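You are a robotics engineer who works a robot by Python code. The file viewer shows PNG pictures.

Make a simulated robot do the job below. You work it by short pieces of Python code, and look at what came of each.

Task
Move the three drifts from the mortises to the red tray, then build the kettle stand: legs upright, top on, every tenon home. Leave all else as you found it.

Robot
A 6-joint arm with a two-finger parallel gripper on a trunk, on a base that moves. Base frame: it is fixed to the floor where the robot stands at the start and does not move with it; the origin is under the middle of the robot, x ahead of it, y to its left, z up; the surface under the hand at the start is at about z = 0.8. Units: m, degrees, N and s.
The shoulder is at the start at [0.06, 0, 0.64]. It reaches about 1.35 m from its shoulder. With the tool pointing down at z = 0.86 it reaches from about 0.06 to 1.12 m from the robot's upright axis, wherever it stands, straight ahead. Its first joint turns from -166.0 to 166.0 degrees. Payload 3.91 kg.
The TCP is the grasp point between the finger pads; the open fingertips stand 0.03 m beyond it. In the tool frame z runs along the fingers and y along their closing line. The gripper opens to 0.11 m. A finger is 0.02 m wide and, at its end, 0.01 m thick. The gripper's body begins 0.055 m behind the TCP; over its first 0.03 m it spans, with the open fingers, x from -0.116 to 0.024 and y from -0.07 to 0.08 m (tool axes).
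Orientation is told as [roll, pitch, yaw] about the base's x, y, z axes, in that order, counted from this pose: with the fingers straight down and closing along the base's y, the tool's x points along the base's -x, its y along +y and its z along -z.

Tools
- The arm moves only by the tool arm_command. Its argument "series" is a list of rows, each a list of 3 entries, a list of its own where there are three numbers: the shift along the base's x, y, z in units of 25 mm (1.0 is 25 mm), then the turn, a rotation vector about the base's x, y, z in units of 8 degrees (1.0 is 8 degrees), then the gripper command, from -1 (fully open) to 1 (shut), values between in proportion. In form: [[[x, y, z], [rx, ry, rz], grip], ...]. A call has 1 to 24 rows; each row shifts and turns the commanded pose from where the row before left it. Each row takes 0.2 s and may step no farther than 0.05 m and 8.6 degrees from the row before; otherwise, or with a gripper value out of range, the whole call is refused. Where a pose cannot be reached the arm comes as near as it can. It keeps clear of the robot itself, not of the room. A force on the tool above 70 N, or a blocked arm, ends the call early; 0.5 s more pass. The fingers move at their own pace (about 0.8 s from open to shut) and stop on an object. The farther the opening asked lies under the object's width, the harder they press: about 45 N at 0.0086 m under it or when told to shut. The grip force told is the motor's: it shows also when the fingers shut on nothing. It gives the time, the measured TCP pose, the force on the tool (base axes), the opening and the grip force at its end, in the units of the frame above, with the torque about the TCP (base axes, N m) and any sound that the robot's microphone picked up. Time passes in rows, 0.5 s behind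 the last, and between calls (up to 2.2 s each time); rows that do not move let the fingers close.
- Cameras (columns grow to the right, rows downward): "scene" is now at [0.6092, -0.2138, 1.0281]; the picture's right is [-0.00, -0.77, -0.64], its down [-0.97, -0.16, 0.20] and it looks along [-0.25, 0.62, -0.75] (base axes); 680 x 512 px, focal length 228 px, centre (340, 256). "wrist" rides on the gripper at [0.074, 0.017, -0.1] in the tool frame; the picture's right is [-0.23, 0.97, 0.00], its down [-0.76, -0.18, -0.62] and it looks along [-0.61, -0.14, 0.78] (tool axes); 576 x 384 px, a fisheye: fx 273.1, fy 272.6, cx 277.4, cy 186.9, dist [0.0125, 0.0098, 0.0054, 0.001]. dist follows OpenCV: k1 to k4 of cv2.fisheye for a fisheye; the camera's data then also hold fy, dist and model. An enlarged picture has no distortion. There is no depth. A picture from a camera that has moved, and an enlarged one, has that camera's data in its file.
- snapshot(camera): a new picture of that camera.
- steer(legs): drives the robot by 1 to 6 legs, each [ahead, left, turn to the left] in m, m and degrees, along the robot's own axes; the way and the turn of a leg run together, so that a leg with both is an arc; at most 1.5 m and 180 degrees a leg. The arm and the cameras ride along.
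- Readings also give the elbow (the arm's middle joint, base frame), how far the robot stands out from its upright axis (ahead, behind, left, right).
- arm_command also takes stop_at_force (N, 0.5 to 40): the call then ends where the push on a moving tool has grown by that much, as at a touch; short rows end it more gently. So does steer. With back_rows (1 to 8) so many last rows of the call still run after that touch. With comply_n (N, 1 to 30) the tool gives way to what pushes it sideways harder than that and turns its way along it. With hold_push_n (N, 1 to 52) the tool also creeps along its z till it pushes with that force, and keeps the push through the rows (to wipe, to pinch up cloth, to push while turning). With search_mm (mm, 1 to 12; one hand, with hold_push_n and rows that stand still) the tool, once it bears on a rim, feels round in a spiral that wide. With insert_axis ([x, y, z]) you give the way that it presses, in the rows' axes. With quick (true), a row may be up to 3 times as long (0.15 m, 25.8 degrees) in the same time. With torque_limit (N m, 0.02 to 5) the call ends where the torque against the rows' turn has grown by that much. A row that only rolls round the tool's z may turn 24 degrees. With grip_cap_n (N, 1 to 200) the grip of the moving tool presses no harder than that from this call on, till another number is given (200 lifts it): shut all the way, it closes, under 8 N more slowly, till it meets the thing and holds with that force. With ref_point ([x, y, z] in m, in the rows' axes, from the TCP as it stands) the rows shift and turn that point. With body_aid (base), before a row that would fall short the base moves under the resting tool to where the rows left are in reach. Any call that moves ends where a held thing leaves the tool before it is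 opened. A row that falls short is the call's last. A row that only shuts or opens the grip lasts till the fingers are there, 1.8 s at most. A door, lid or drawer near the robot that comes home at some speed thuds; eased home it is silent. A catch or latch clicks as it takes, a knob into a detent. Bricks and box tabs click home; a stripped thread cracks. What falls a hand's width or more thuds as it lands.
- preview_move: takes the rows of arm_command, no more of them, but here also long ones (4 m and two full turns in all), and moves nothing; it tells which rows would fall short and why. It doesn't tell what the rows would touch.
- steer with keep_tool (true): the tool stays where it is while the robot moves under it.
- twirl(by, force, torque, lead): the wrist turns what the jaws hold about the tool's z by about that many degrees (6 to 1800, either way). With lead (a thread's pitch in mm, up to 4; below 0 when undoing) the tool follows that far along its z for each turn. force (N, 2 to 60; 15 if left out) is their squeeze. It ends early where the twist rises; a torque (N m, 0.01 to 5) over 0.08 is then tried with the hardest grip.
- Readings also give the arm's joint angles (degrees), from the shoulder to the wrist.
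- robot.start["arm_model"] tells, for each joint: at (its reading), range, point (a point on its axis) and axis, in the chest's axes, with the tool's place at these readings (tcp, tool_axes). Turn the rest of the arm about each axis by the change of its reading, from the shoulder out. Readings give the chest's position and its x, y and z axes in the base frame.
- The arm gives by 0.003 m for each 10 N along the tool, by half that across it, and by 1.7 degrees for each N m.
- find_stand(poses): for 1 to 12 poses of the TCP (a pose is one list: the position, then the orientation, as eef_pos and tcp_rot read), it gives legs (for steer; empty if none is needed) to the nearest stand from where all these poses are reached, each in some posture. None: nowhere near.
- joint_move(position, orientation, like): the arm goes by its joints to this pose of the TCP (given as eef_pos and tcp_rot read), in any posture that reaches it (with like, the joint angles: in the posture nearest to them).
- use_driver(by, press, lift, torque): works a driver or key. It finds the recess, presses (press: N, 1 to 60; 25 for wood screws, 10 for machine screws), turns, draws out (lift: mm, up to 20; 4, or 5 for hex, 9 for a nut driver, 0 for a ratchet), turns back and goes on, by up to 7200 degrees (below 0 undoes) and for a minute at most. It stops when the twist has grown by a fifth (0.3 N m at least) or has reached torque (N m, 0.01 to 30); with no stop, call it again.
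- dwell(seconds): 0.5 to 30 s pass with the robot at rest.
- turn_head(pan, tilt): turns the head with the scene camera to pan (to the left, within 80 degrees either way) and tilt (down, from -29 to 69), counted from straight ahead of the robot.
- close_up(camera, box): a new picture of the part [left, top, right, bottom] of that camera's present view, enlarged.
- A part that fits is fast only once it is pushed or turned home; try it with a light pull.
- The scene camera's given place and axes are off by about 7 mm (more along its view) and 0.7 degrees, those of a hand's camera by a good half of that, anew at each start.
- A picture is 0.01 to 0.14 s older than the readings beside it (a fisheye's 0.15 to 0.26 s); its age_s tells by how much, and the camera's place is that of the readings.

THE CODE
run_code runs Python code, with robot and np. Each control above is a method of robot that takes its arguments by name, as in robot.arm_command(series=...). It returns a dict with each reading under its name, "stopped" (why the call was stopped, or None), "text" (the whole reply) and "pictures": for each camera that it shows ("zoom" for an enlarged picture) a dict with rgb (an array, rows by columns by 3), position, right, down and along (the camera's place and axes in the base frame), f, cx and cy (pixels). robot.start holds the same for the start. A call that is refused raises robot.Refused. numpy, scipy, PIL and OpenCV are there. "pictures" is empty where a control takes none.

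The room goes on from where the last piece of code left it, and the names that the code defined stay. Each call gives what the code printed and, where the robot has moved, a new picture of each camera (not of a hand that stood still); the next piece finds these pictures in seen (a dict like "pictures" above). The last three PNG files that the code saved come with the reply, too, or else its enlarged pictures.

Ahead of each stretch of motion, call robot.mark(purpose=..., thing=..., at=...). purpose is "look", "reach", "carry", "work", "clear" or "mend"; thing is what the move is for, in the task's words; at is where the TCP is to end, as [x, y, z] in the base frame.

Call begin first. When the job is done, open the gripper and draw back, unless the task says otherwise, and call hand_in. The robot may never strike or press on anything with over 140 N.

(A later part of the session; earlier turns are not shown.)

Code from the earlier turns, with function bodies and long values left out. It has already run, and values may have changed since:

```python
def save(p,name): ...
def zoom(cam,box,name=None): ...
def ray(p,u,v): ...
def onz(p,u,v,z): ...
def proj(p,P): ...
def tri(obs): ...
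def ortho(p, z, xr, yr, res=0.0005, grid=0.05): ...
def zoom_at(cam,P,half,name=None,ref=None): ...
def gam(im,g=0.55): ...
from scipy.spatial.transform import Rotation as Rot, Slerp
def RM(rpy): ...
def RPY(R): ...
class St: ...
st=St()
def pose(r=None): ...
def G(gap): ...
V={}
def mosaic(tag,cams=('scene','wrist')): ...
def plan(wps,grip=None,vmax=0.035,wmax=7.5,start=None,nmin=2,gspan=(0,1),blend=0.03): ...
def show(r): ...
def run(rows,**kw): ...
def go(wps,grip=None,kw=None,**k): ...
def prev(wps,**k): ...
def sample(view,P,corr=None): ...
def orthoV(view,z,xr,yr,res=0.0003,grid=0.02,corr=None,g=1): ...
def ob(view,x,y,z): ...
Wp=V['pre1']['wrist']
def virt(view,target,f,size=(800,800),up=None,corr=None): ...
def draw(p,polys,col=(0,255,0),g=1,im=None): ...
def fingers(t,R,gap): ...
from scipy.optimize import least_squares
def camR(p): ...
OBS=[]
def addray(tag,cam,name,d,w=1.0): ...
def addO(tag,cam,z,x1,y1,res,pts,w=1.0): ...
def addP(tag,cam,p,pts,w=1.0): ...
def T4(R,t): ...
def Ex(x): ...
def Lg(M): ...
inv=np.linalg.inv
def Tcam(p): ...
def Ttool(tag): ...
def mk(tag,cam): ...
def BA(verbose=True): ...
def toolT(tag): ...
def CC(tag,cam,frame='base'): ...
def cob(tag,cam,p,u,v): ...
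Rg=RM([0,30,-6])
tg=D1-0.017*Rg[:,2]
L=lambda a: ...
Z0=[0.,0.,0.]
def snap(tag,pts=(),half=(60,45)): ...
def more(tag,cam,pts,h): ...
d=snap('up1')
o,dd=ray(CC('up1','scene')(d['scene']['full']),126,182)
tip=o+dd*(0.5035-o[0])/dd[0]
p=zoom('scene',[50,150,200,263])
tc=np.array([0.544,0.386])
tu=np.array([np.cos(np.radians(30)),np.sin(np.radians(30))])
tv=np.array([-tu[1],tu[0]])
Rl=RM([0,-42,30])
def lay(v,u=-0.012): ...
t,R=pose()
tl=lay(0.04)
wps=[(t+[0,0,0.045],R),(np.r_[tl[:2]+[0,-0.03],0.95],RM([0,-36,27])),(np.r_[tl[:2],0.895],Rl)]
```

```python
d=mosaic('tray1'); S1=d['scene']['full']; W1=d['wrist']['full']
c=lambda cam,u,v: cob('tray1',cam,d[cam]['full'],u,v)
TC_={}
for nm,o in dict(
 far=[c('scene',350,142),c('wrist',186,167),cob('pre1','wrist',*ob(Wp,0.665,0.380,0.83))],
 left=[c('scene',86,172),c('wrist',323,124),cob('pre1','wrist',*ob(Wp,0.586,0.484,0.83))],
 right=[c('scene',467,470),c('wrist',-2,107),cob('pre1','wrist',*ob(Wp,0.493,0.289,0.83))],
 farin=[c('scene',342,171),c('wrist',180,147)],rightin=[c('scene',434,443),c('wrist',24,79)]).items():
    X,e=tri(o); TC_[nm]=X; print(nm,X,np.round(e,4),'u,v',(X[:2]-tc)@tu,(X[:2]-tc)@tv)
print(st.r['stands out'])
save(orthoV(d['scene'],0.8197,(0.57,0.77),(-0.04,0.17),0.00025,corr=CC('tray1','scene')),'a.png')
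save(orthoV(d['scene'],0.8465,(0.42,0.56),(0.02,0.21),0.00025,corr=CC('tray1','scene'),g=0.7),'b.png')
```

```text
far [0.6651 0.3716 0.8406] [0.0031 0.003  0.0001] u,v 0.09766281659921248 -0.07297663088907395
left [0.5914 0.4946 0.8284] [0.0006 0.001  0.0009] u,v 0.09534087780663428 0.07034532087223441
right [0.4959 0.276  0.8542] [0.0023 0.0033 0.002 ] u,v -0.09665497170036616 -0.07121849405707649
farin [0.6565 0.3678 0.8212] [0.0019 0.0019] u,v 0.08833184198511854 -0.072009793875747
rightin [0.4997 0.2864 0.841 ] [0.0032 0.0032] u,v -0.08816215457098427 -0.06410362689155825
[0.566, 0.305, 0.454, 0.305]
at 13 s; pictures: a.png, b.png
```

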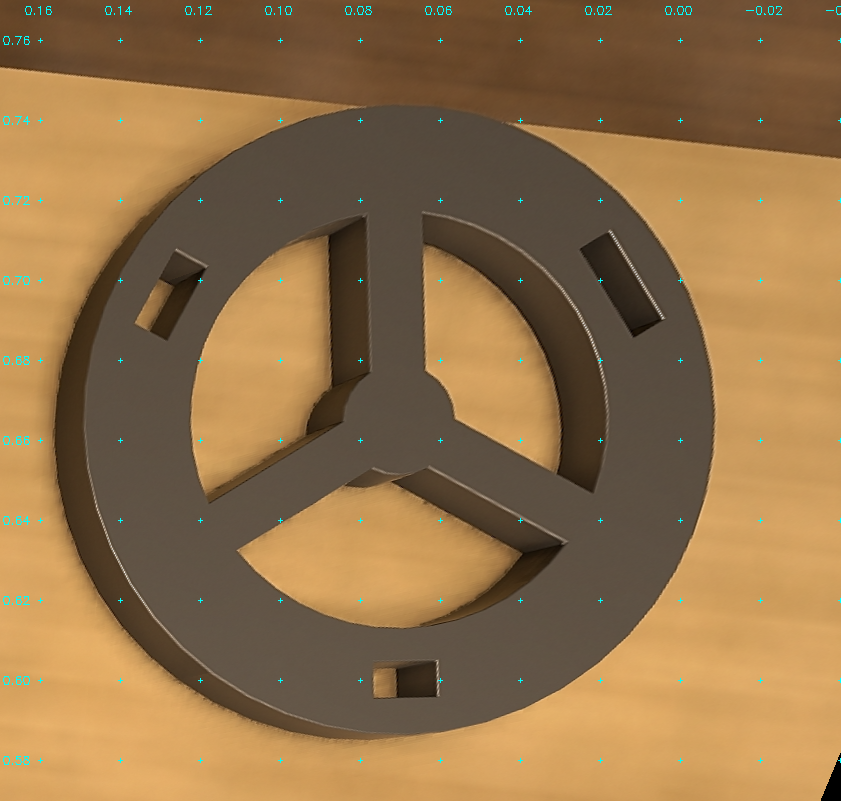

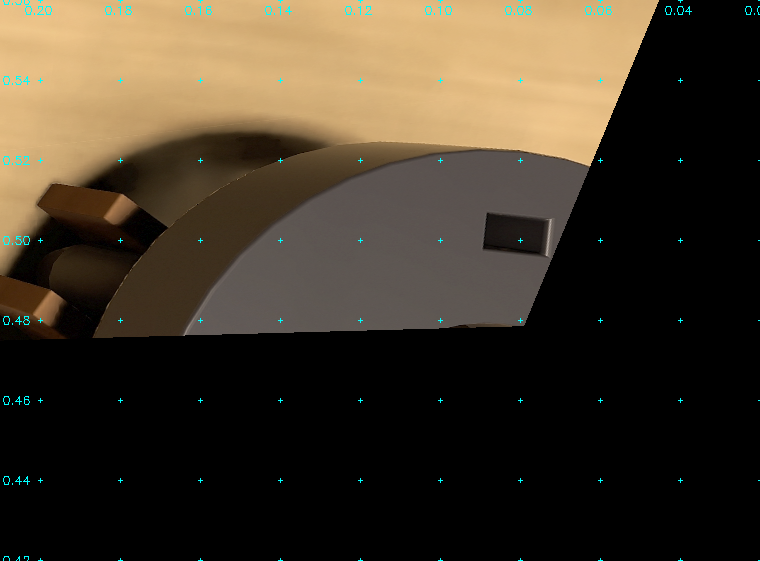

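```python
def addC(tag,cam,z,x1,y1,res,pts,w=1.0,corr=None):
    q=(corr or CC(tag,cam))(V[tag][cam]['full'])
    for n,(c_,r_) in pts.items():
        dd=np.array([x1-(r_-.5)*res,y1-(c_-.5)*res,z])-q['position']; OBS.append((tag,cam,n,camR(q).T@(dd/np.linalg.norm(dd)),w))
addC('tray1','scene',0.8197,0.77,0.17,0.00025,dict(tIL=(373,661),tIR=(439,660),tOL=(374,698),tOR=(439,697),tsR=(422,212),tsL=(367,214),ts2=(236,549),twO=(611,230),twI=(580,249),twN=(665,319),ts3=(595,492)))
addC('tray1','scene',0.8465,0.56,0.21,0.00025,dict(m1OL=(486,212),m1OR=(553,219),m1IR=(549,257),m1IL=(482,250)))
tl=lay(0.038); tl[2]=0.843
r=go([(tl,Rl)],vmax=0.005,kw=dict(stop_at_force=2))
```

```text
{'time_s': 16.8, 'eef_pos': [0.5147, 0.4133, 0.8458], 'tcp_rot': [0.0, -42.1, 30.1], 'contact_force': [0.1, 0.2, -0.1], 'wrist_torque': [-0.01, 0.02, 0.0], 'finger_gap': 0.012, 'grasp_force': 44.5, 'joint angles': [-45.8, -6.1, 0.0, 126.3, -29.9, 21.4, 39.9], 'stopped': "stopped in row 13: the force on the tool changed by as much as was asked; the commanded pose now lies on the row's line, as far along as the tool got"}
  >> ["joints allow a turn about the tool's z of: [130.0, -210.0]", "stopped in row 13: the force on the tool changed by as much as was asked; the commanded pose now lies on the row's line, as far along as the tool got"]
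at 17 s; pictures: scene, wrist
```

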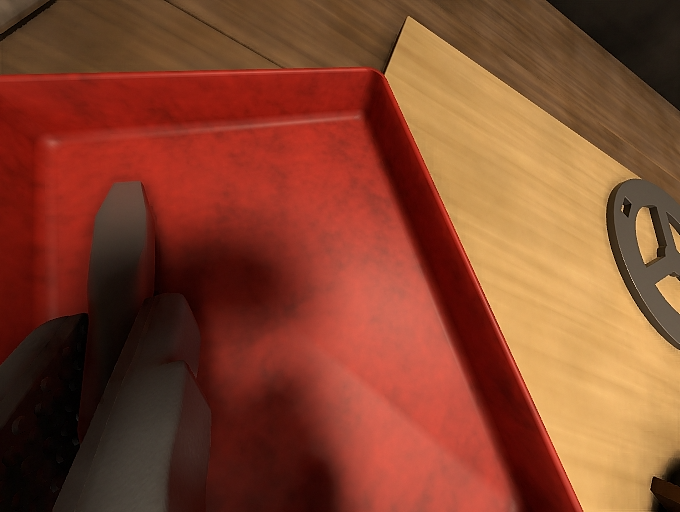

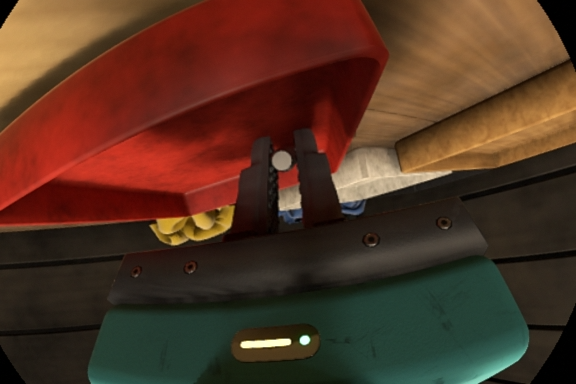

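```python
t,R=pose()
robot.mark(purpose='clear',thing='far drift',at=L(t+[0,0,0.05]))
st.grip=G(0.026)
rows=[[Z0,Z0,G(0.026)]]*3+plan([(t+[-0.005,-0.003,0.05],R)],vmax=0.025)
r=run(rows); save(r['pictures']['scene'],'a.png')
D2=np.array([0.4098,0.147,0.885]); Rg=RM([0,30,0]); tg=D2-0.017*Rg[:,2]
t,R=pose()
wps=[(t+[-0.01,-0.05,0.065],RM([0,-28,24])),(tg-0.065*Rg[:,2],Rg),(tg-0.035*Rg[:,2],Rg)]
prev(wps)
robot.mark(purpose='reach',thing='near left drift',at=L(tg))
r=go(wps,grip=G(0.04),gspan=(0,0.5))
```

```text
{'time_s': 19.0, 'eef_pos': [0.5084, 0.4105, 0.8951], 'tcp_rot': [0.0, -42.1, 30.1], 'contact_force': [-0.4, -0.5, -1.0], 'wrist_torque': [0.03, -0.02, 0.0], 'finger_gap': 0.0263, 'grasp_force': 0.1, 'joint angles': [-46.1, -8.8, 0.0, 123.1, -24.2, 26.7, 33.8], 'stopped': None}
  >> ["joints allow a turn about the tool's z of: [140.0, -200.0]"]
Traceback (most recent call last):
  File "code24", line 6, in <module>
    r=run(rows); save(r['pictures']['scene'],'a.png')
                      ~~~~~~~~~~~~~^^^^^^^^^
KeyError: 'scene'
at 19 s; pictures: scene, wrist
```

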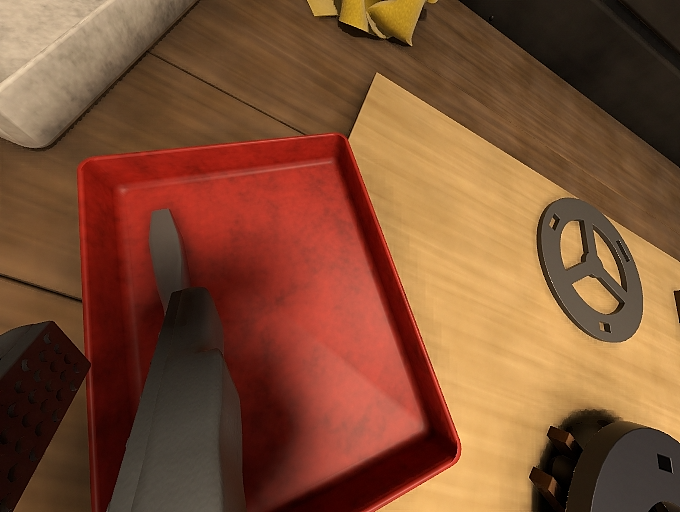

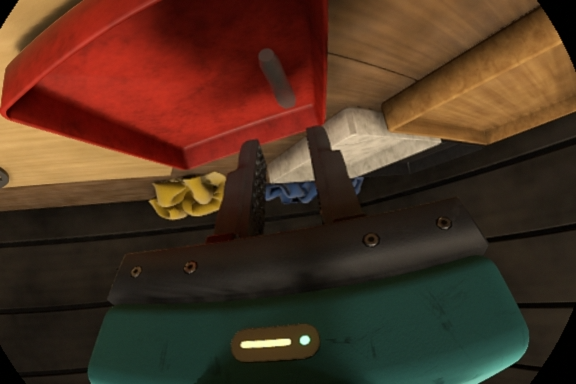

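```python
D2=np.array([0.4098,0.147,0.885]); Rg=RM([0,30,0]); tg=D2-0.017*Rg[:,2]
t,R=pose()
wps=[(t+[-0.01,-0.05,0.065],RM([0,-28,24])),(tg-0.07*Rg[:,2],Rg),(tg,Rg)]
prev(wps)
robot.mark(purpose='reach',thing='near left drift',at=L(tg))
rows=plan(wps,grip=G(0.04),gspan=(0,0.5))+[[Z0,Z0,G(0.04)],[Z0,Z0,1.0]]
r=run(rows)
```

```text
15 rows: every row is in reach
{'time_s': 23.3, 'eef_pos': [0.4205, 0.1467, 0.9006], 'tcp_rot': [-0.2, 30.1, -0.2], 'contact_force': [-0.4, -0.3, 0.2], 'wrist_torque': [0.02, 0.01, 0.02], 'finger_gap': 0.0122, 'grasp_force': 44.6, 'joint angles': [-17.8, -8.8, 0.0, 119.8, 8.8, 97.8, 16.9], 'stopped': None}
  >> ['mean force: [0.0, 0.39, -0.07]', "joints allow a turn about the tool's z of: [150.0, -180.0]"]
at 23 s; pictures: scene, wrist
```

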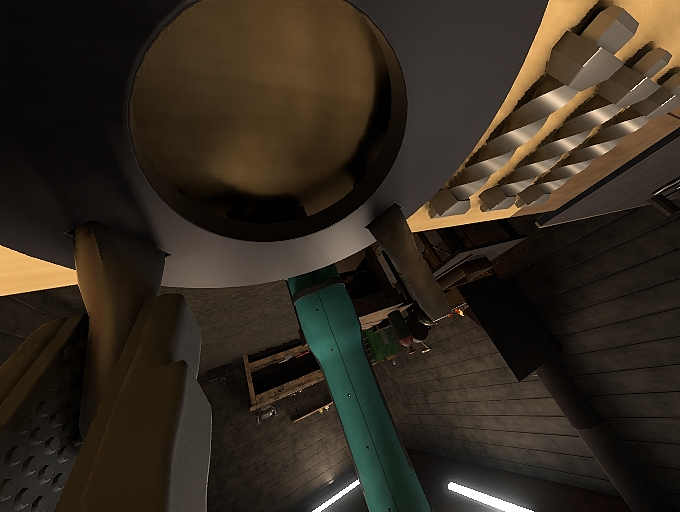

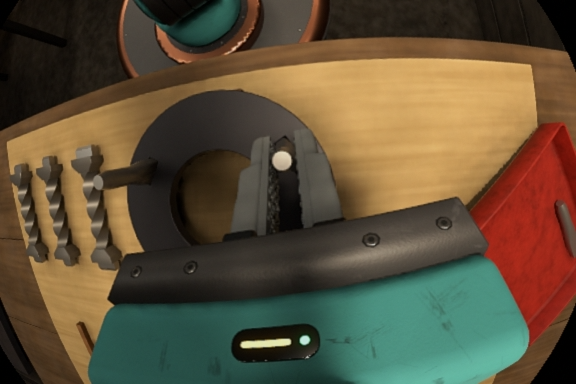

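```python
def drift_to_tray(name,v):
    t,R=pose()
    robot.mark(purpose='work',thing=name,at=L(t+[0,0,0.02]))
    r=go([(t+[0,0,0.02],R)],vmax=0.007,kw=dict(stop_at_force=15))
    assert not r['stopped'] and r['finger_gap']>0.01
    t,R=pose(); tl=lay(v)
    robot.mark(purpose='carry',thing=name+' to the red tray',at=L(tl+[0,0,0.004]))
    r=go([(t+[0,0,0.055],R),(np.r_[tl[:2]+[0,-0.01],0.94],RM([0,-39,29])),(np.r_[tl[:2],0.866],Rl)])
    assert not r['stopped']
    return go([(np.r_[tl[:2],0.845],Rl)],vmax=0.005,kw=dict(stop_at_force=1.5))
r=drift_to_tray('near left drift',0.005)
```

```text
{'time_s': 24.9, 'eef_pos': [0.4204, 0.1461, 0.9202], 'tcp_rot': [-0.3, 30.1, -0.3], 'contact_force': [0.1, 0.0, -1.4], 'wrist_torque': [-0.02, -0.02, 0.0], 'finger_gap': 0.0122, 'grasp_force': 44.6, 'joint angles': [-17.6, -9.2, 0.0, 118.1, 8.7, 99.9, 17.1], 'stopped': None}
  >> ["joints allow a turn about the tool's z of: [150.0, -190.0]"]
{'time_s': 28.8, 'eef_pos': [0.53, 0.3854, 0.8664], 'tcp_rot': [-0.5, -42.0, 30.5], 'contact_force': [0.6, -0.4, -1.3], 'wrist_torque': [-0.02, 0.03, 0.02], 'finger_gap': 0.0122, 'grasp_force': 45.0, 'joint angles': [-42.1, -7.8, 0.0, 125.5, -22.1, 22.3, 29.2], 'stopped': None}
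  >> ["joints allow a turn about the tool's z of: [140.0, -200.0]"]
{'time_s': 30.4, 'eef_pos': [0.5315, 0.3837, 0.8549], 'tcp_rot': [0.2, -42.0, 30.0], 'contact_force': [0.4, -0.4, -0.3], 'wrist_torque': [0.03, 0.0, 0.01], 'finger_gap': 0.0122, 'grasp_force': 45.3, 'joint angles': [-41.8, -7.3, 0.0, 126.3, -22.0, 20.9, 29.5], 'stopped': "stopped in row 5: the force on the tool changed by as much as was asked; the commanded pose now lies on the row's line, as far along as the tool got"}
  >> ["joints allow a turn about the tool's z of: [140.0, -200.0]", "stopped in row 5: the force on the tool changed by as much as was asked; the commanded pose now lies on the row's line, as far along as the tool got"]
at 30 s; pictures: scene, wrist
```

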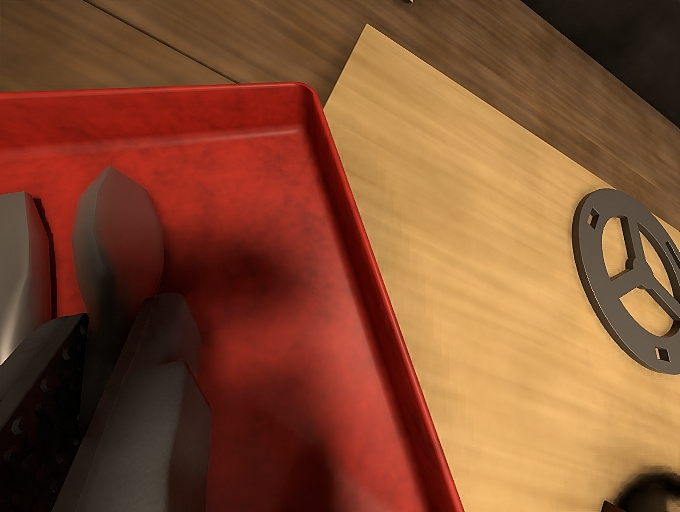

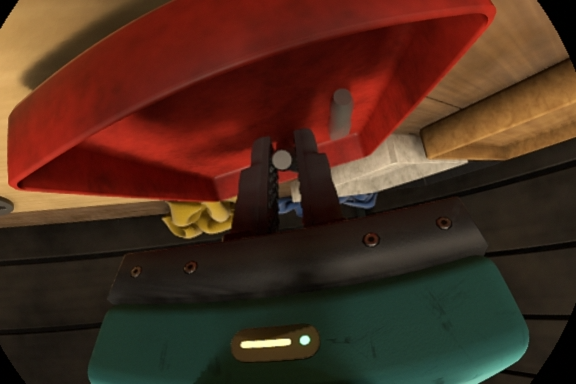

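```python
t,R=pose()
robot.mark(purpose='clear',thing='near left drift',at=L(t+[0,0,0.04]))
st.grip=G(0.028)
r=run([[Z0,Z0,G(0.028)]]*3+plan([(t+[-0.004,-0.002,0.04],R)],vmax=0.025))
save(robot.snapshot(camera='wrist')['pictures']['wrist'],'a.png')
D3=np.array([0.3976,0.0352,0.885]); Rg=RM([0,30,45]); tg=D3-0.017*Rg[:,2]
t,R=pose()
wps=[(t+[-0.01,-0.05,0.06],RM([0,-28,32])),(tg-0.07*Rg[:,2],Rg),(tg,Rg)]
prev(wps)
robot.mark(purpose='reach',thing='near right drift',at=L(tg))
r=run(plan(wps,grip=G(0.04),gspan=(0,0.5))+[[Z0,Z0,G(0.04)],[Z0,Z0,1.0]])
```

```text
{'time_s': 32.5, 'eef_pos': [0.5275, 0.3832, 0.8941], 'tcp_rot': [0.0, -41.8, 30.0], 'contact_force': [-0.5, 0.2, -0.2], 'wrist_torque': [0.04, 0.01, 0.0], 'finger_gap': 0.0283, 'grasp_force': 0.1, 'joint angles': [-42.0, -9.3, 0.0, 123.7, -18.4, 25.4, 25.6], 'stopped': None}
  >> ["joints allow a turn about the tool's z of: [140.0, -200.0]"]
14 rows: every row is in reach
{'time_s': 36.6, 'eef_pos': [0.4051, 0.0408, 0.9012], 'tcp_rot': [0.4, 29.8, 45.2], 'contact_force': [-1.9, -0.9, 0.1], 'wrist_torque': [0.04, 0.09, 0.01], 'finger_gap': 0.0122, 'grasp_force': 45.0, 'joint angles': [-15.0, -14.2, 0.0, 124.4, -14.2, 96.1, -28.2], 'stopped': None}
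  >> ['mean force: [0.01, -0.29, 0.1]', "joints allow a turn about the tool's z of: [200.0, -140.0]"]
at 37 s; pictures: scene, wrist, a.png
```

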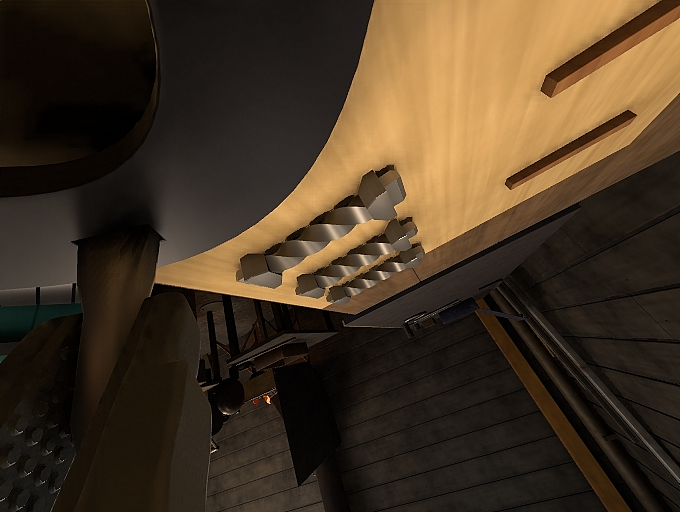

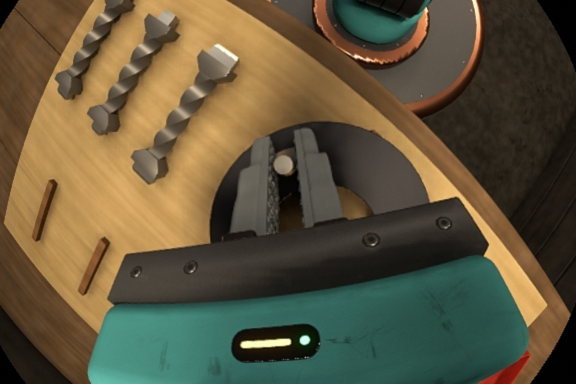

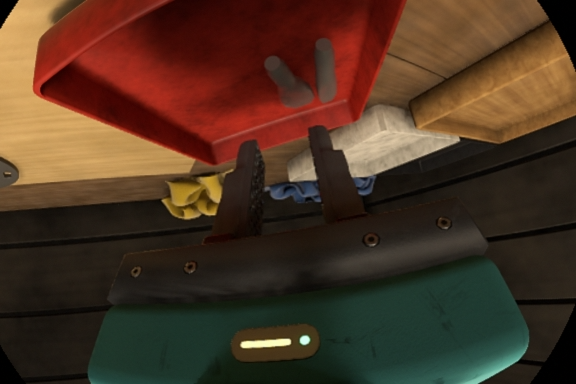

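```python
mosaic('g3')
r=drift_to_tray('near right drift',-0.028)
save(V['g3']['wrist']['tiles'][3],'a.png')
```

```text
{'time_s': 38.0, 'eef_pos': [0.4019, 0.0423, 0.9215], 'tcp_rot': [0.3, 29.7, 45.3], 'contact_force': [0.3, -0.1, -0.7], 'wrist_torque': [0.03, -0.01, 0.0], 'finger_gap': 0.0122, 'grasp_force': 44.7, 'joint angles': [-15.2, -14.8, 0.0, 122.7, -14.2, 98.2, -28.7], 'stopped': None}
  >> ["joints allow a turn about the tool's z of: [200.0, -140.0]"]
{'time_s': 41.7, 'eef_pos': [0.5494, 0.3547, 0.865], 'tcp_rot': [0.4, -41.8, 29.3], 'contact_force': [0.5, -0.6, -1.7], 'wrist_torque': [-0.03, 0.05, -0.02], 'finger_gap': 0.0122, 'grasp_force': 45.1, 'joint angles': [-37.7, -8.3, 0.0, 126.0, -14.5, 21.4, 19.8], 'stopped': None}
  >> ["joints allow a turn about the tool's z of: [150.0, -190.0]"]
{'time_s': 43.4, 'eef_pos': [0.5478, 0.3549, 0.8507], 'tcp_rot': [0.3, -42.2, 29.9], 'contact_force': [-0.8, -0.1, -0.2], 'wrist_torque': [0.02, -0.02, 0.03], 'finger_gap': 0.0122, 'grasp_force': 44.9, 'joint angles': [-37.8, -7.8, 0.0, 127.3, -15.5, 19.1, 20.4], 'stopped': "stopped in row 6: the force on the tool changed by as much as was asked; the commanded pose now lies on the row's line, as far along as the tool got"}
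  >> ["joints allow a turn about the tool's z of: [150.0, -190.0]", "stopped in row 6: the force on the tool changed by as much as was asked; the commanded pose now lies on the row's line, as far along as the tool got"]
at 43 s; pictures: scene, wrist, a.png
```

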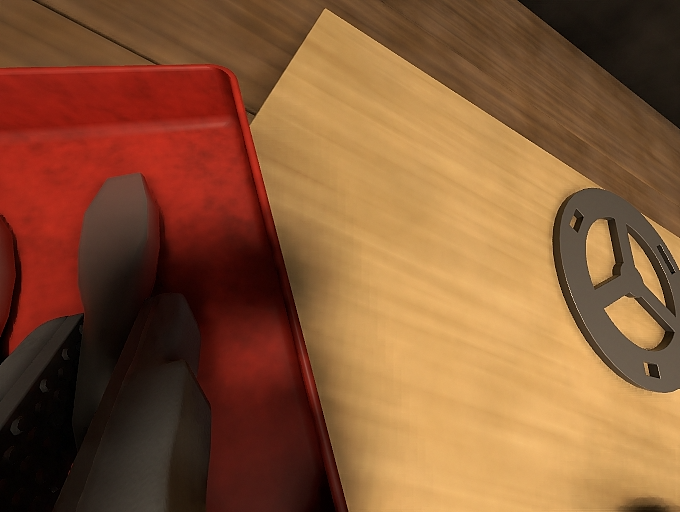

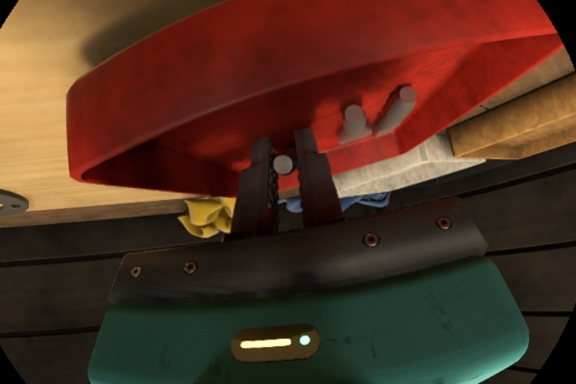

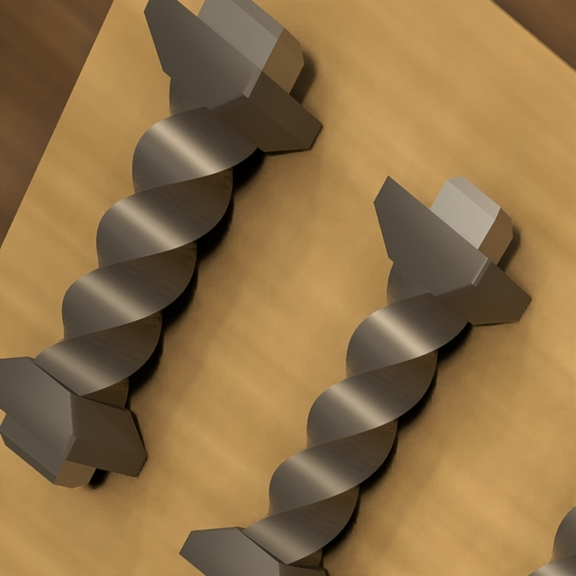

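```python
save(orthoV(V['g3']['wrist'],0.8285,(0.32,0.50),(-0.24,-0.02),0.0002,corr=CC('g3','wrist'),g=0.8),'a.png')
save(orthoV(V['g1']['wrist'],0.8285,(0.32,0.50),(-0.24,-0.02),0.0002,corr=CC('g1','wrist'),g=0.8),'b.png')
pl=virt(V['g3']['scene'],[0.42,-0.06,0.825],750,(1100,500),up=[0,0,1],corr=CC('g3','scene')); save(gam(pl['rgb'],0.7),'c.png')
```

```text
at 43 s; pictures: a.png, b.png, c.png
```

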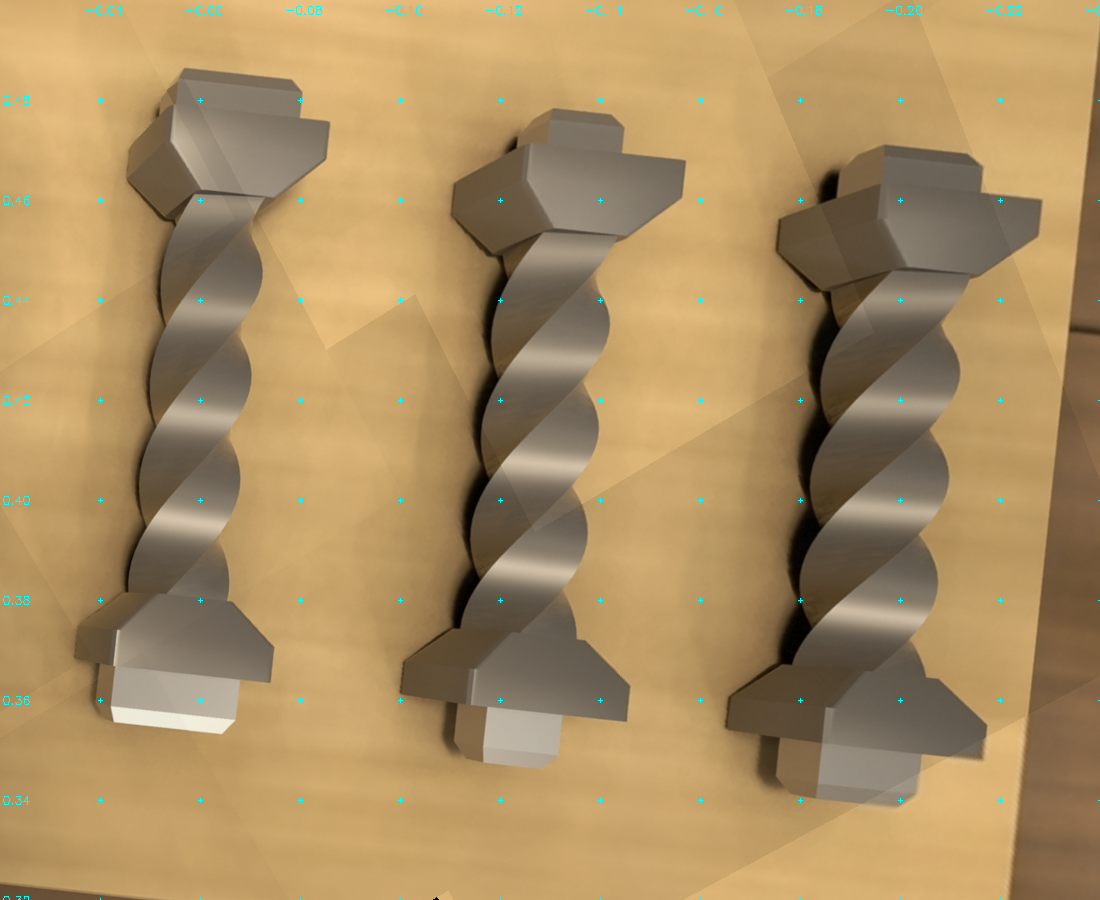

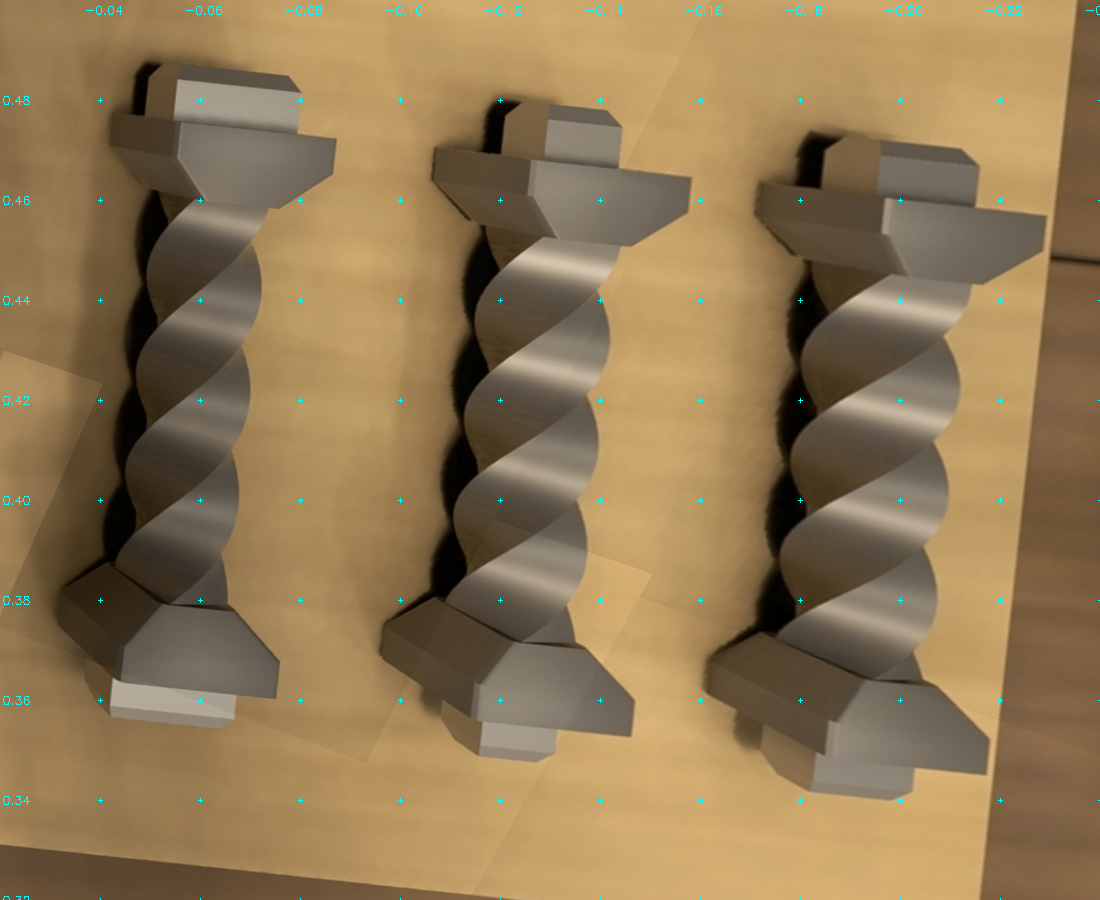

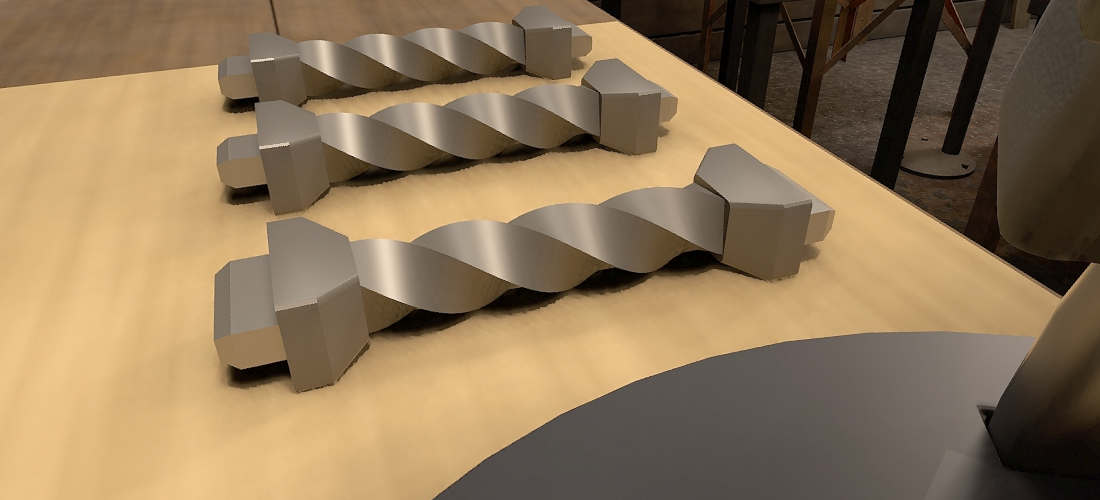

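```python
AM=robot.start['arm_model']
def chestT(r=None):
    r=r or st.r; A=np.array(r['chest axes']).T; U,_,Vt=np.linalg.svd(A); return T4(U@Vt,r['chest position'])
def FK(q,C=None):
    T=np.eye(4)
    for i in range(7):
        a=np.array(AM['axis'][i]); n=np.linalg.norm(a)
        if n<.5: continue
        Rr=Rot.from_rotvec(a/n*np.radians(q[i]-AM['at'][i])).as_matrix(); p=np.array(AM['point'][i]); T=T@T4(Rr,p-Rr@p)
    A=np.array(AM['tool_axes']).T; U,_,Vt=np.linalg.svd(A)
    return (chestT() if C is None else C)@T@T4(U@Vt,AM['tcp'])
def IK(p,R,q0,C=None):
    idx=[0,1,3,4,5,6]; Tt=T4(R,p)
    def f(x):
        q=np.zeros(7); q[idx]=x; return Lg(inv(Tt)@FK(q,C))*[1,1,1,.3,.3,.3]
    s=least_squares(f,np.array(q0,float)[idx]); q=np.zeros(7); q[idx]=s.x; return q
print(FK(st.r['joint angles'])[:3,3],pose()[0],RPY(FK(st.r['joint angles'])[:3,:3]),st.r['tcp_rot'])
LEG=dict(A=np.array([0.4200,-0.0613,0.8242]),B=np.array([0.4124,-0.1306,0.8242]),C=np.array([0.4049,-0.1999,0.8242])); LAZ=-6.0
lu=np.array([np.cos(np.radians(LAZ)),np.sin(np.radians(LAZ)),0]); Rp=RM([0,-84,LAZ])
MORT=dict(B=(np.array([0.5006,0.0805]),-6.3),A=(np.array([0.4097,0.147]),-66.3),C=(np.array([0.3976,0.0352]),53.7))
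for b in (0.2,0.25):
    C=chestT(); C[0,3]-=b; print('back',b)
    for k in 'ACB':
        tg=LEG[k]-0.052*lu-Rp@[0.004,0,0.018]
        print(k,'pick',np.round(IK(tg,Rp,[0,0,0,135,0,-40,0],C)),'pre',np.round(IK(tg-0.03*lu+[0,0,0.04],Rp,[0,0,0,135,0,-40,0],C)),'put',np.round(IK(np.r_[MORT[k][0],0.975],RM([0,6,MORT[k][1]]),[0,0,0,100,0,80,0],C)))
save(orthoV(V['pre1b']['scene'],0.0,(-1.6,0.4),(-1,1),0.003,0.2,corr=CC('pre1b','scene'),g=0.5),'a.png')
save(orthoV(V['g1']['scene'],0.0,(-1.6,0.4),(-1,1),0.003,0.2,corr=CC('g1','scene'),g=0.5),'b.png')
save(orthoV(V['g3']['wrist'],0.0,(-1.6,0.4),(-1,1),0.003,0.2,corr=CC('g3','wrist'),g=0.5),'c.png')
```

```text
[0.5456 0.3556 0.8533] [0.5478 0.3549 0.8507] [  0.0385 -42.2668  30.18  ] [0.3, -42.2, 29.9]
back 0.2
A pick [  7. -15.   0. 153.  -1. -42.   1.] pre [  7. -23.   0. 153.  -1. -34.   1.] put [-13.  -2.   0. 103.   6.  81.  78.]
C pick [ 32. -12.   0. 150. -36. -48.  23.] pre [ 35. -19.   0. 150. -44. -44.  32.] put [ -5.  -4.   0. 105.  -4.  83. -48.]
B pick [ 20. -14.   0. 152. -21. -44.  14.] pre [ 22. -22.   0. 152. -27. -37.  20.] put [-7.  7.  0. 92.  1. 86. 13.]
back 0.25
A pick [  6. -10.   0. 149.   0. -43.  -0.] pre [  6. -17.   0. 149.   0. -36.  -0.] put [-12.   3.   0.  97.   6.  81.  77.]
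C pick [ 28.  -7.   0. 146. -31. -47.  20.] pre [ 30. -14.   0. 146. -37. -42.  26.] put [ -5.   1.   0. 100.  -4.  84. -48.]
B pick [ 17.  -9.   0. 148. -16. -44.  11.] pre [ 18. -16.   0. 148. -20. -38.  15.] put [-6. 12.  0. 86.  1. 88. 12.]
at 43 s; pictures: a.png, b.png, c.png
```

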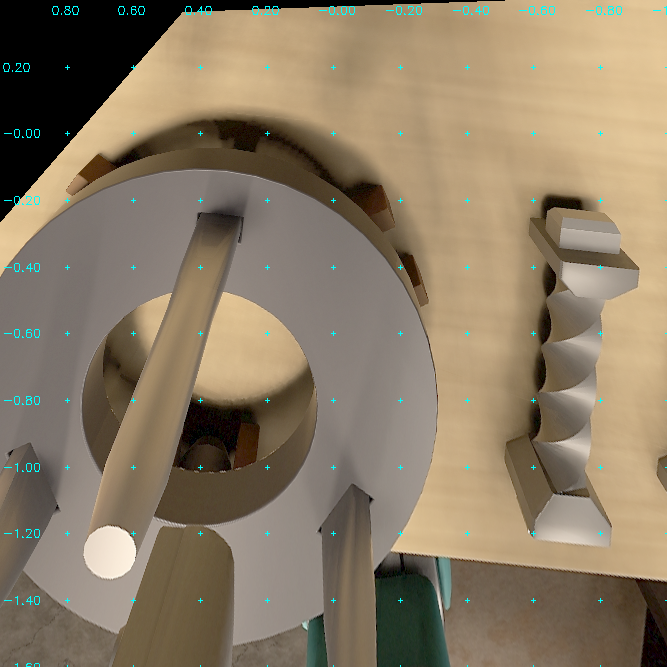

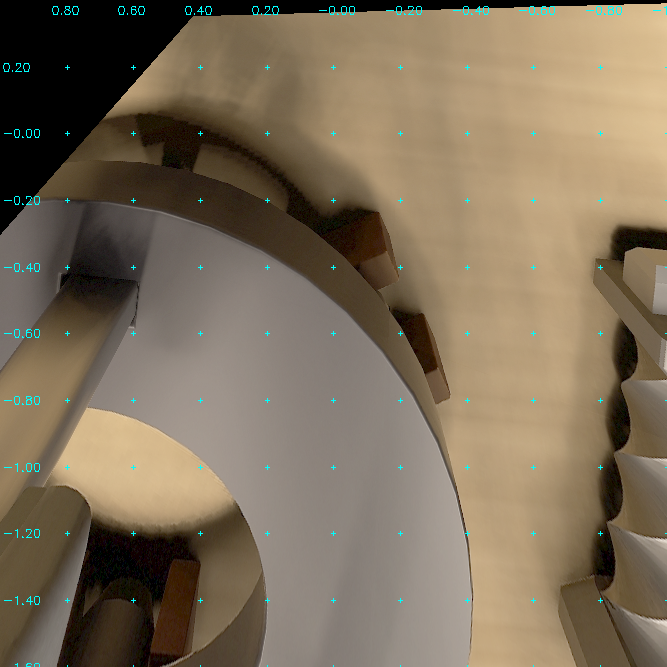

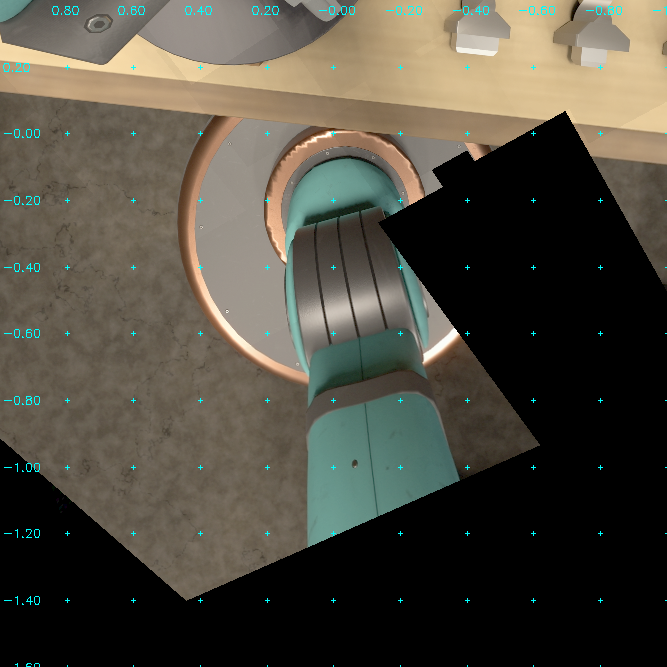

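```python
t,R=pose()
robot.mark(purpose='clear',thing='near right drift',at=L(t+[0,0,0.07]))
st.grip=G(0.028)
r=run([[Z0,Z0,G(0.028)]]*3+plan([(t+[-0.005,-0.003,0.07],R)],vmax=0.03))
d=mosaic('tray3'); save(d['scene']['full'],'a.png'); save(d['wrist']['full'],'b.png')
print(st.r['robot x, y, heading'],st.r['chest position'])
```

```text
{'time_s': 46.0, 'eef_pos': [0.5427, 0.3512, 0.9196], 'tcp_rot': [0.1, -42.0, 30.1], 'contact_force': [-0.7, -0.3, 0.6], 'wrist_torque': [-0.02, 0.03, -0.01], 'finger_gap': 0.0283, 'grasp_force': 0.0, 'joint angles': [-37.8, -11.0, 0.0, 122.4, -11.1, 27.2, 15.7], 'stopped': None}
  >> ["joints allow a turn about the tool's z of: [150.0, -190.0]"]
[-0.0015, 0.0003, 0.3] [0.0611, 0.0003, 0.6402]
at 46 s; pictures: scene, wrist, a.png, b.png
```

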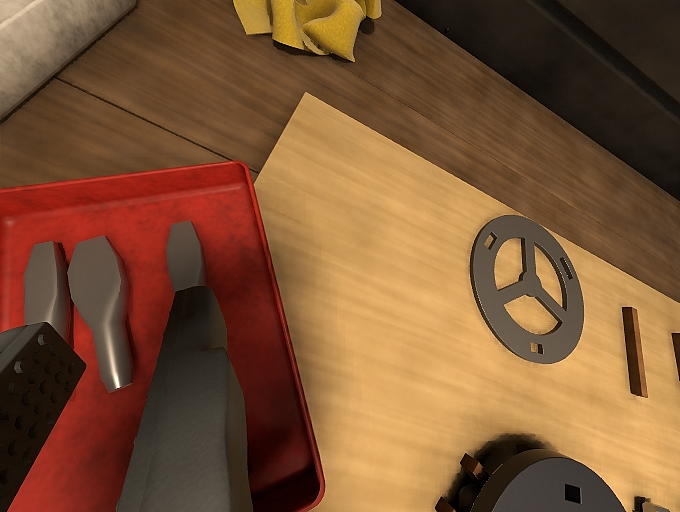

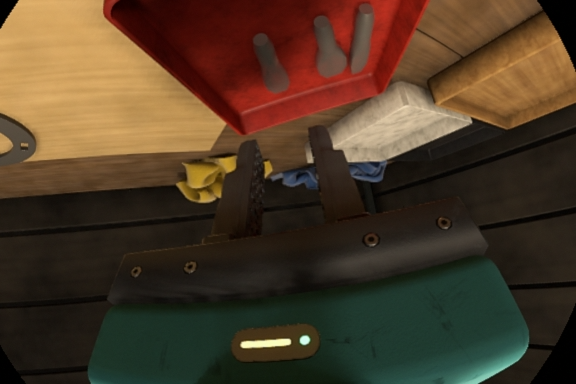

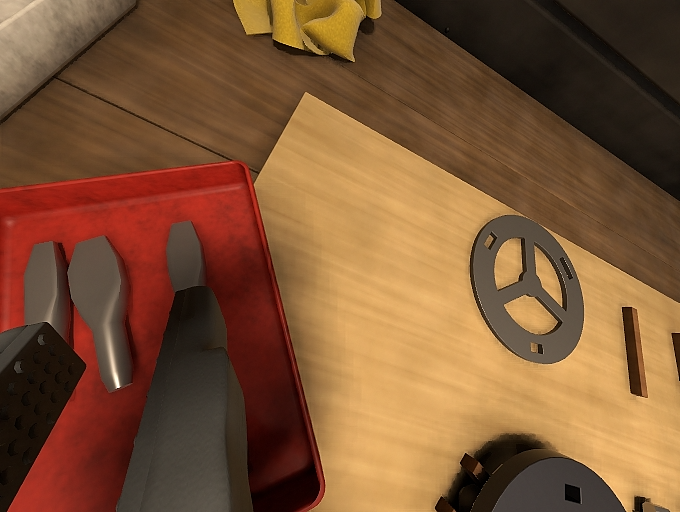

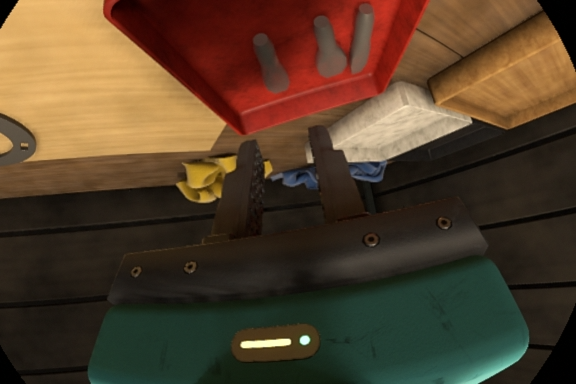

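```python
def legTCP(k): return LEG[k]-0.052*lu-Rp@[0.0045,0,0.018]
robot.mark(purpose='reach',thing='wide leg',at=L(legTCP('A')))
r=robot.steer(legs=[[-0.35,0,0]]); st.r=r; show(r); print(r['robot x, y, heading'],r['chest position'],r['chest axes'])
def jwps(p,R,qguess,n=10,start=None,q0=None):
    p0,Ra=start or pose()
    qa=IK(p0,Ra,q0 if q0 is not None else st.r['joint angles']); qb=IK(p,R,qguess)
    out=[]
    for s in np.linspace(0,1,n+1)[1:]:
        T=FK(qa+(qb-qa)*s); out.append((T[:3,3],T[:3,:3]))
    st.qb=qb
    return out
def joints_along(path,q0=None):
    q=np.array(q0 if q0 is not None else st.r['joint angles'],float)
    for p,R in path:
        q=IK(p,R,q); print(np.round(p,3),np.round(R[:,2],2),np.round(q[[0,1,3,4,5,6]]),'cam',np.round(p+R@[0.08,0.014,-0.107],3),'foot',np.round(p+R@[-0.008,0,0.136],3))
pre=legTCP('A')-0.04*lu+[0,0,0.035]
wps=jwps(pre,Rp,[0,0,0,135,0,-40,0]); prev(wps,wmax=6); joints_along(st.path)
```

```text
{'time_s': 48.3, 'eef_pos': [0.1919, 0.3527, 0.9193], 'tcp_rot': [0.2, -42.0, 30.1], 'contact_force': [0.7, 0.0, 0.1], 'wrist_torque': [0.02, 0.01, -0.01], 'finger_gap': 0.0283, 'grasp_force': 0.0, 'joint angles': [-37.8, -10.9, 0.0, 122.4, -11.1, 27.1, 15.7], 'stopped': None}
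[-0.3531, 0.0035, 0.0] [-0.2904, 0.0005, 0.6392] [[1.0, 0.0035, -0.0022], [-0.0035, 1.0, -0.0007], [0.0022, 0.0008, 1.0]]
15 rows: every row is in reach
[0.201 0.344 0.916] [ 0.59  0.34 -0.73] [-36. -11. 123. -10.  25.  15.] cam [0.08  0.291 0.939] foot [0.287 0.393 0.823]
[0.219 0.326 0.91 ] [ 0.63  0.35 -0.7 ] [-33. -10. 124.  -9.  21.  14.] cam [0.096 0.276 0.927] foot [0.31  0.375 0.821]
[0.241 0.301 0.902] [ 0.67  0.35 -0.65] [-30. -10. 126.  -8.  15.  12.] cam [0.115 0.255 0.912] foot [0.337 0.35  0.82 ]
[0.259 0.274 0.896] [ 0.72  0.34 -0.61] [-27. -10. 127.  -7.  10.  11.] cam [0.131 0.234 0.898] foot [0.362 0.322 0.82 ]
[0.276 0.246 0.89 ] [ 0.76  0.32 -0.56] [-23.  -9. 129.  -7.   5.  10.] cam [0.147 0.211 0.885] foot [0.384 0.291 0.82 ]
[0.29  0.216 0.886] [ 0.8   0.3  -0.51] [-20.  -9. 130. -49.   0.  52.] cam [0.16  0.188 0.873] foot [0.404 0.258 0.822]
[0.302 0.186 0.881] [ 0.84  0.26 -0.47] [-17.  -9. 131.  -3.  -5.   6.] cam [0.171 0.163 0.861] foot [0.421 0.222 0.825]
[0.312 0.154 0.878] [ 0.88  0.23 -0.42] [-14.  -9. 133.  -3. -10.   5.] cam [0.181 0.138 0.85 ] foot [0.435 0.185 0.828]
[0.318 0.122 0.875] [ 0.91  0.18 -0.37] [-11.  -8. 134.  -2. -14.   4.] cam [0.189 0.113 0.84 ] foot [0.445 0.147 0.832]
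[0.322 0.089 0.872] [ 0.94  0.14 -0.32] [ -8.  -8. 135.  -1. -19.   3.] cam [0.195 0.087 0.831] foot [0.452 0.107 0.837]
[0.324 0.055 0.87 ] [ 0.96  0.08 -0.27] [ -5.  -8. 137.  -0. -24.   2.] cam [0.198 0.061 0.822] foot [0.456 0.067 0.842]
[0.322 0.022 0.868] [ 0.98  0.03 -0.22] [ -2.  -7. 138.   1. -28.   0.] cam [0.2   0.034 0.814] foot [0.457 0.026 0.847]
[ 0.319 -0.011  0.867] [ 0.99 -0.03 -0.17] [  1.  -7. 139.   2. -33.  -1.] cam [0.2   0.008 0.806] foot [ 0.454 -0.015  0.852]
[ 0.314 -0.037  0.866] [ 0.99 -0.08 -0.12] [  3.  -7. 140.   3. -36.  -2.] cam [ 0.199 -0.013  0.8  ] foot [ 0.449 -0.048  0.857]
[ 0.311 -0.05   0.866] [ 0.99 -0.1  -0.1 ] [  4.  -7. 141.   3. -38.  -2.] cam [ 0.198 -0.024  0.797] foot [ 0.447 -0.064  0.859]
at 48 s; pictures: scene, wrist
```

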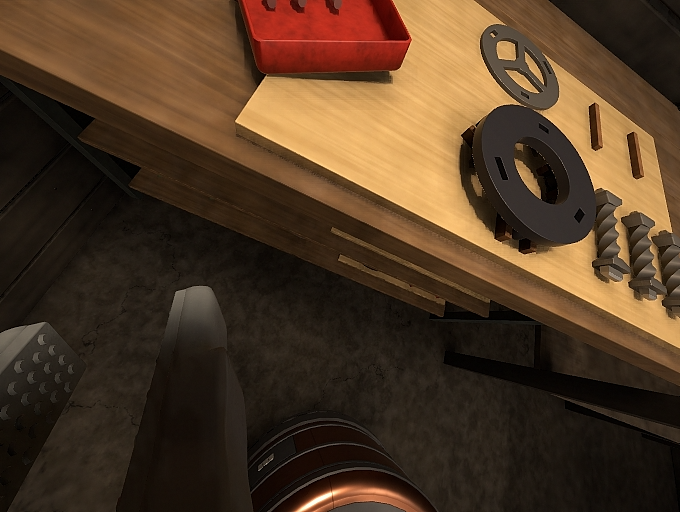

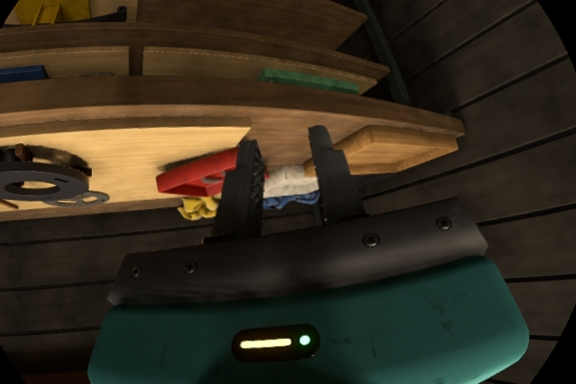

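```python
d=mosaic('back')
save(orthoV(d['scene'],0.8465,(0.33,0.54),(-0.02,0.19),0.00025,corr=CC('back','scene'),g=0.6),'a.png')
save(orthoV(d['scene'],0.8197,(0.57,0.77),(-0.04,0.17),0.00025,corr=CC('back','scene')),'b.png')
save(gam(virt(d['wrist'],[0.42,0.09,0.82],1000,(900,600),up=[0,0,1],corr=CC('back','wrist'))['rgb'],0.6),'c.png')
```

```text
at 48 s; pictures: a.png, b.png, c.png
```

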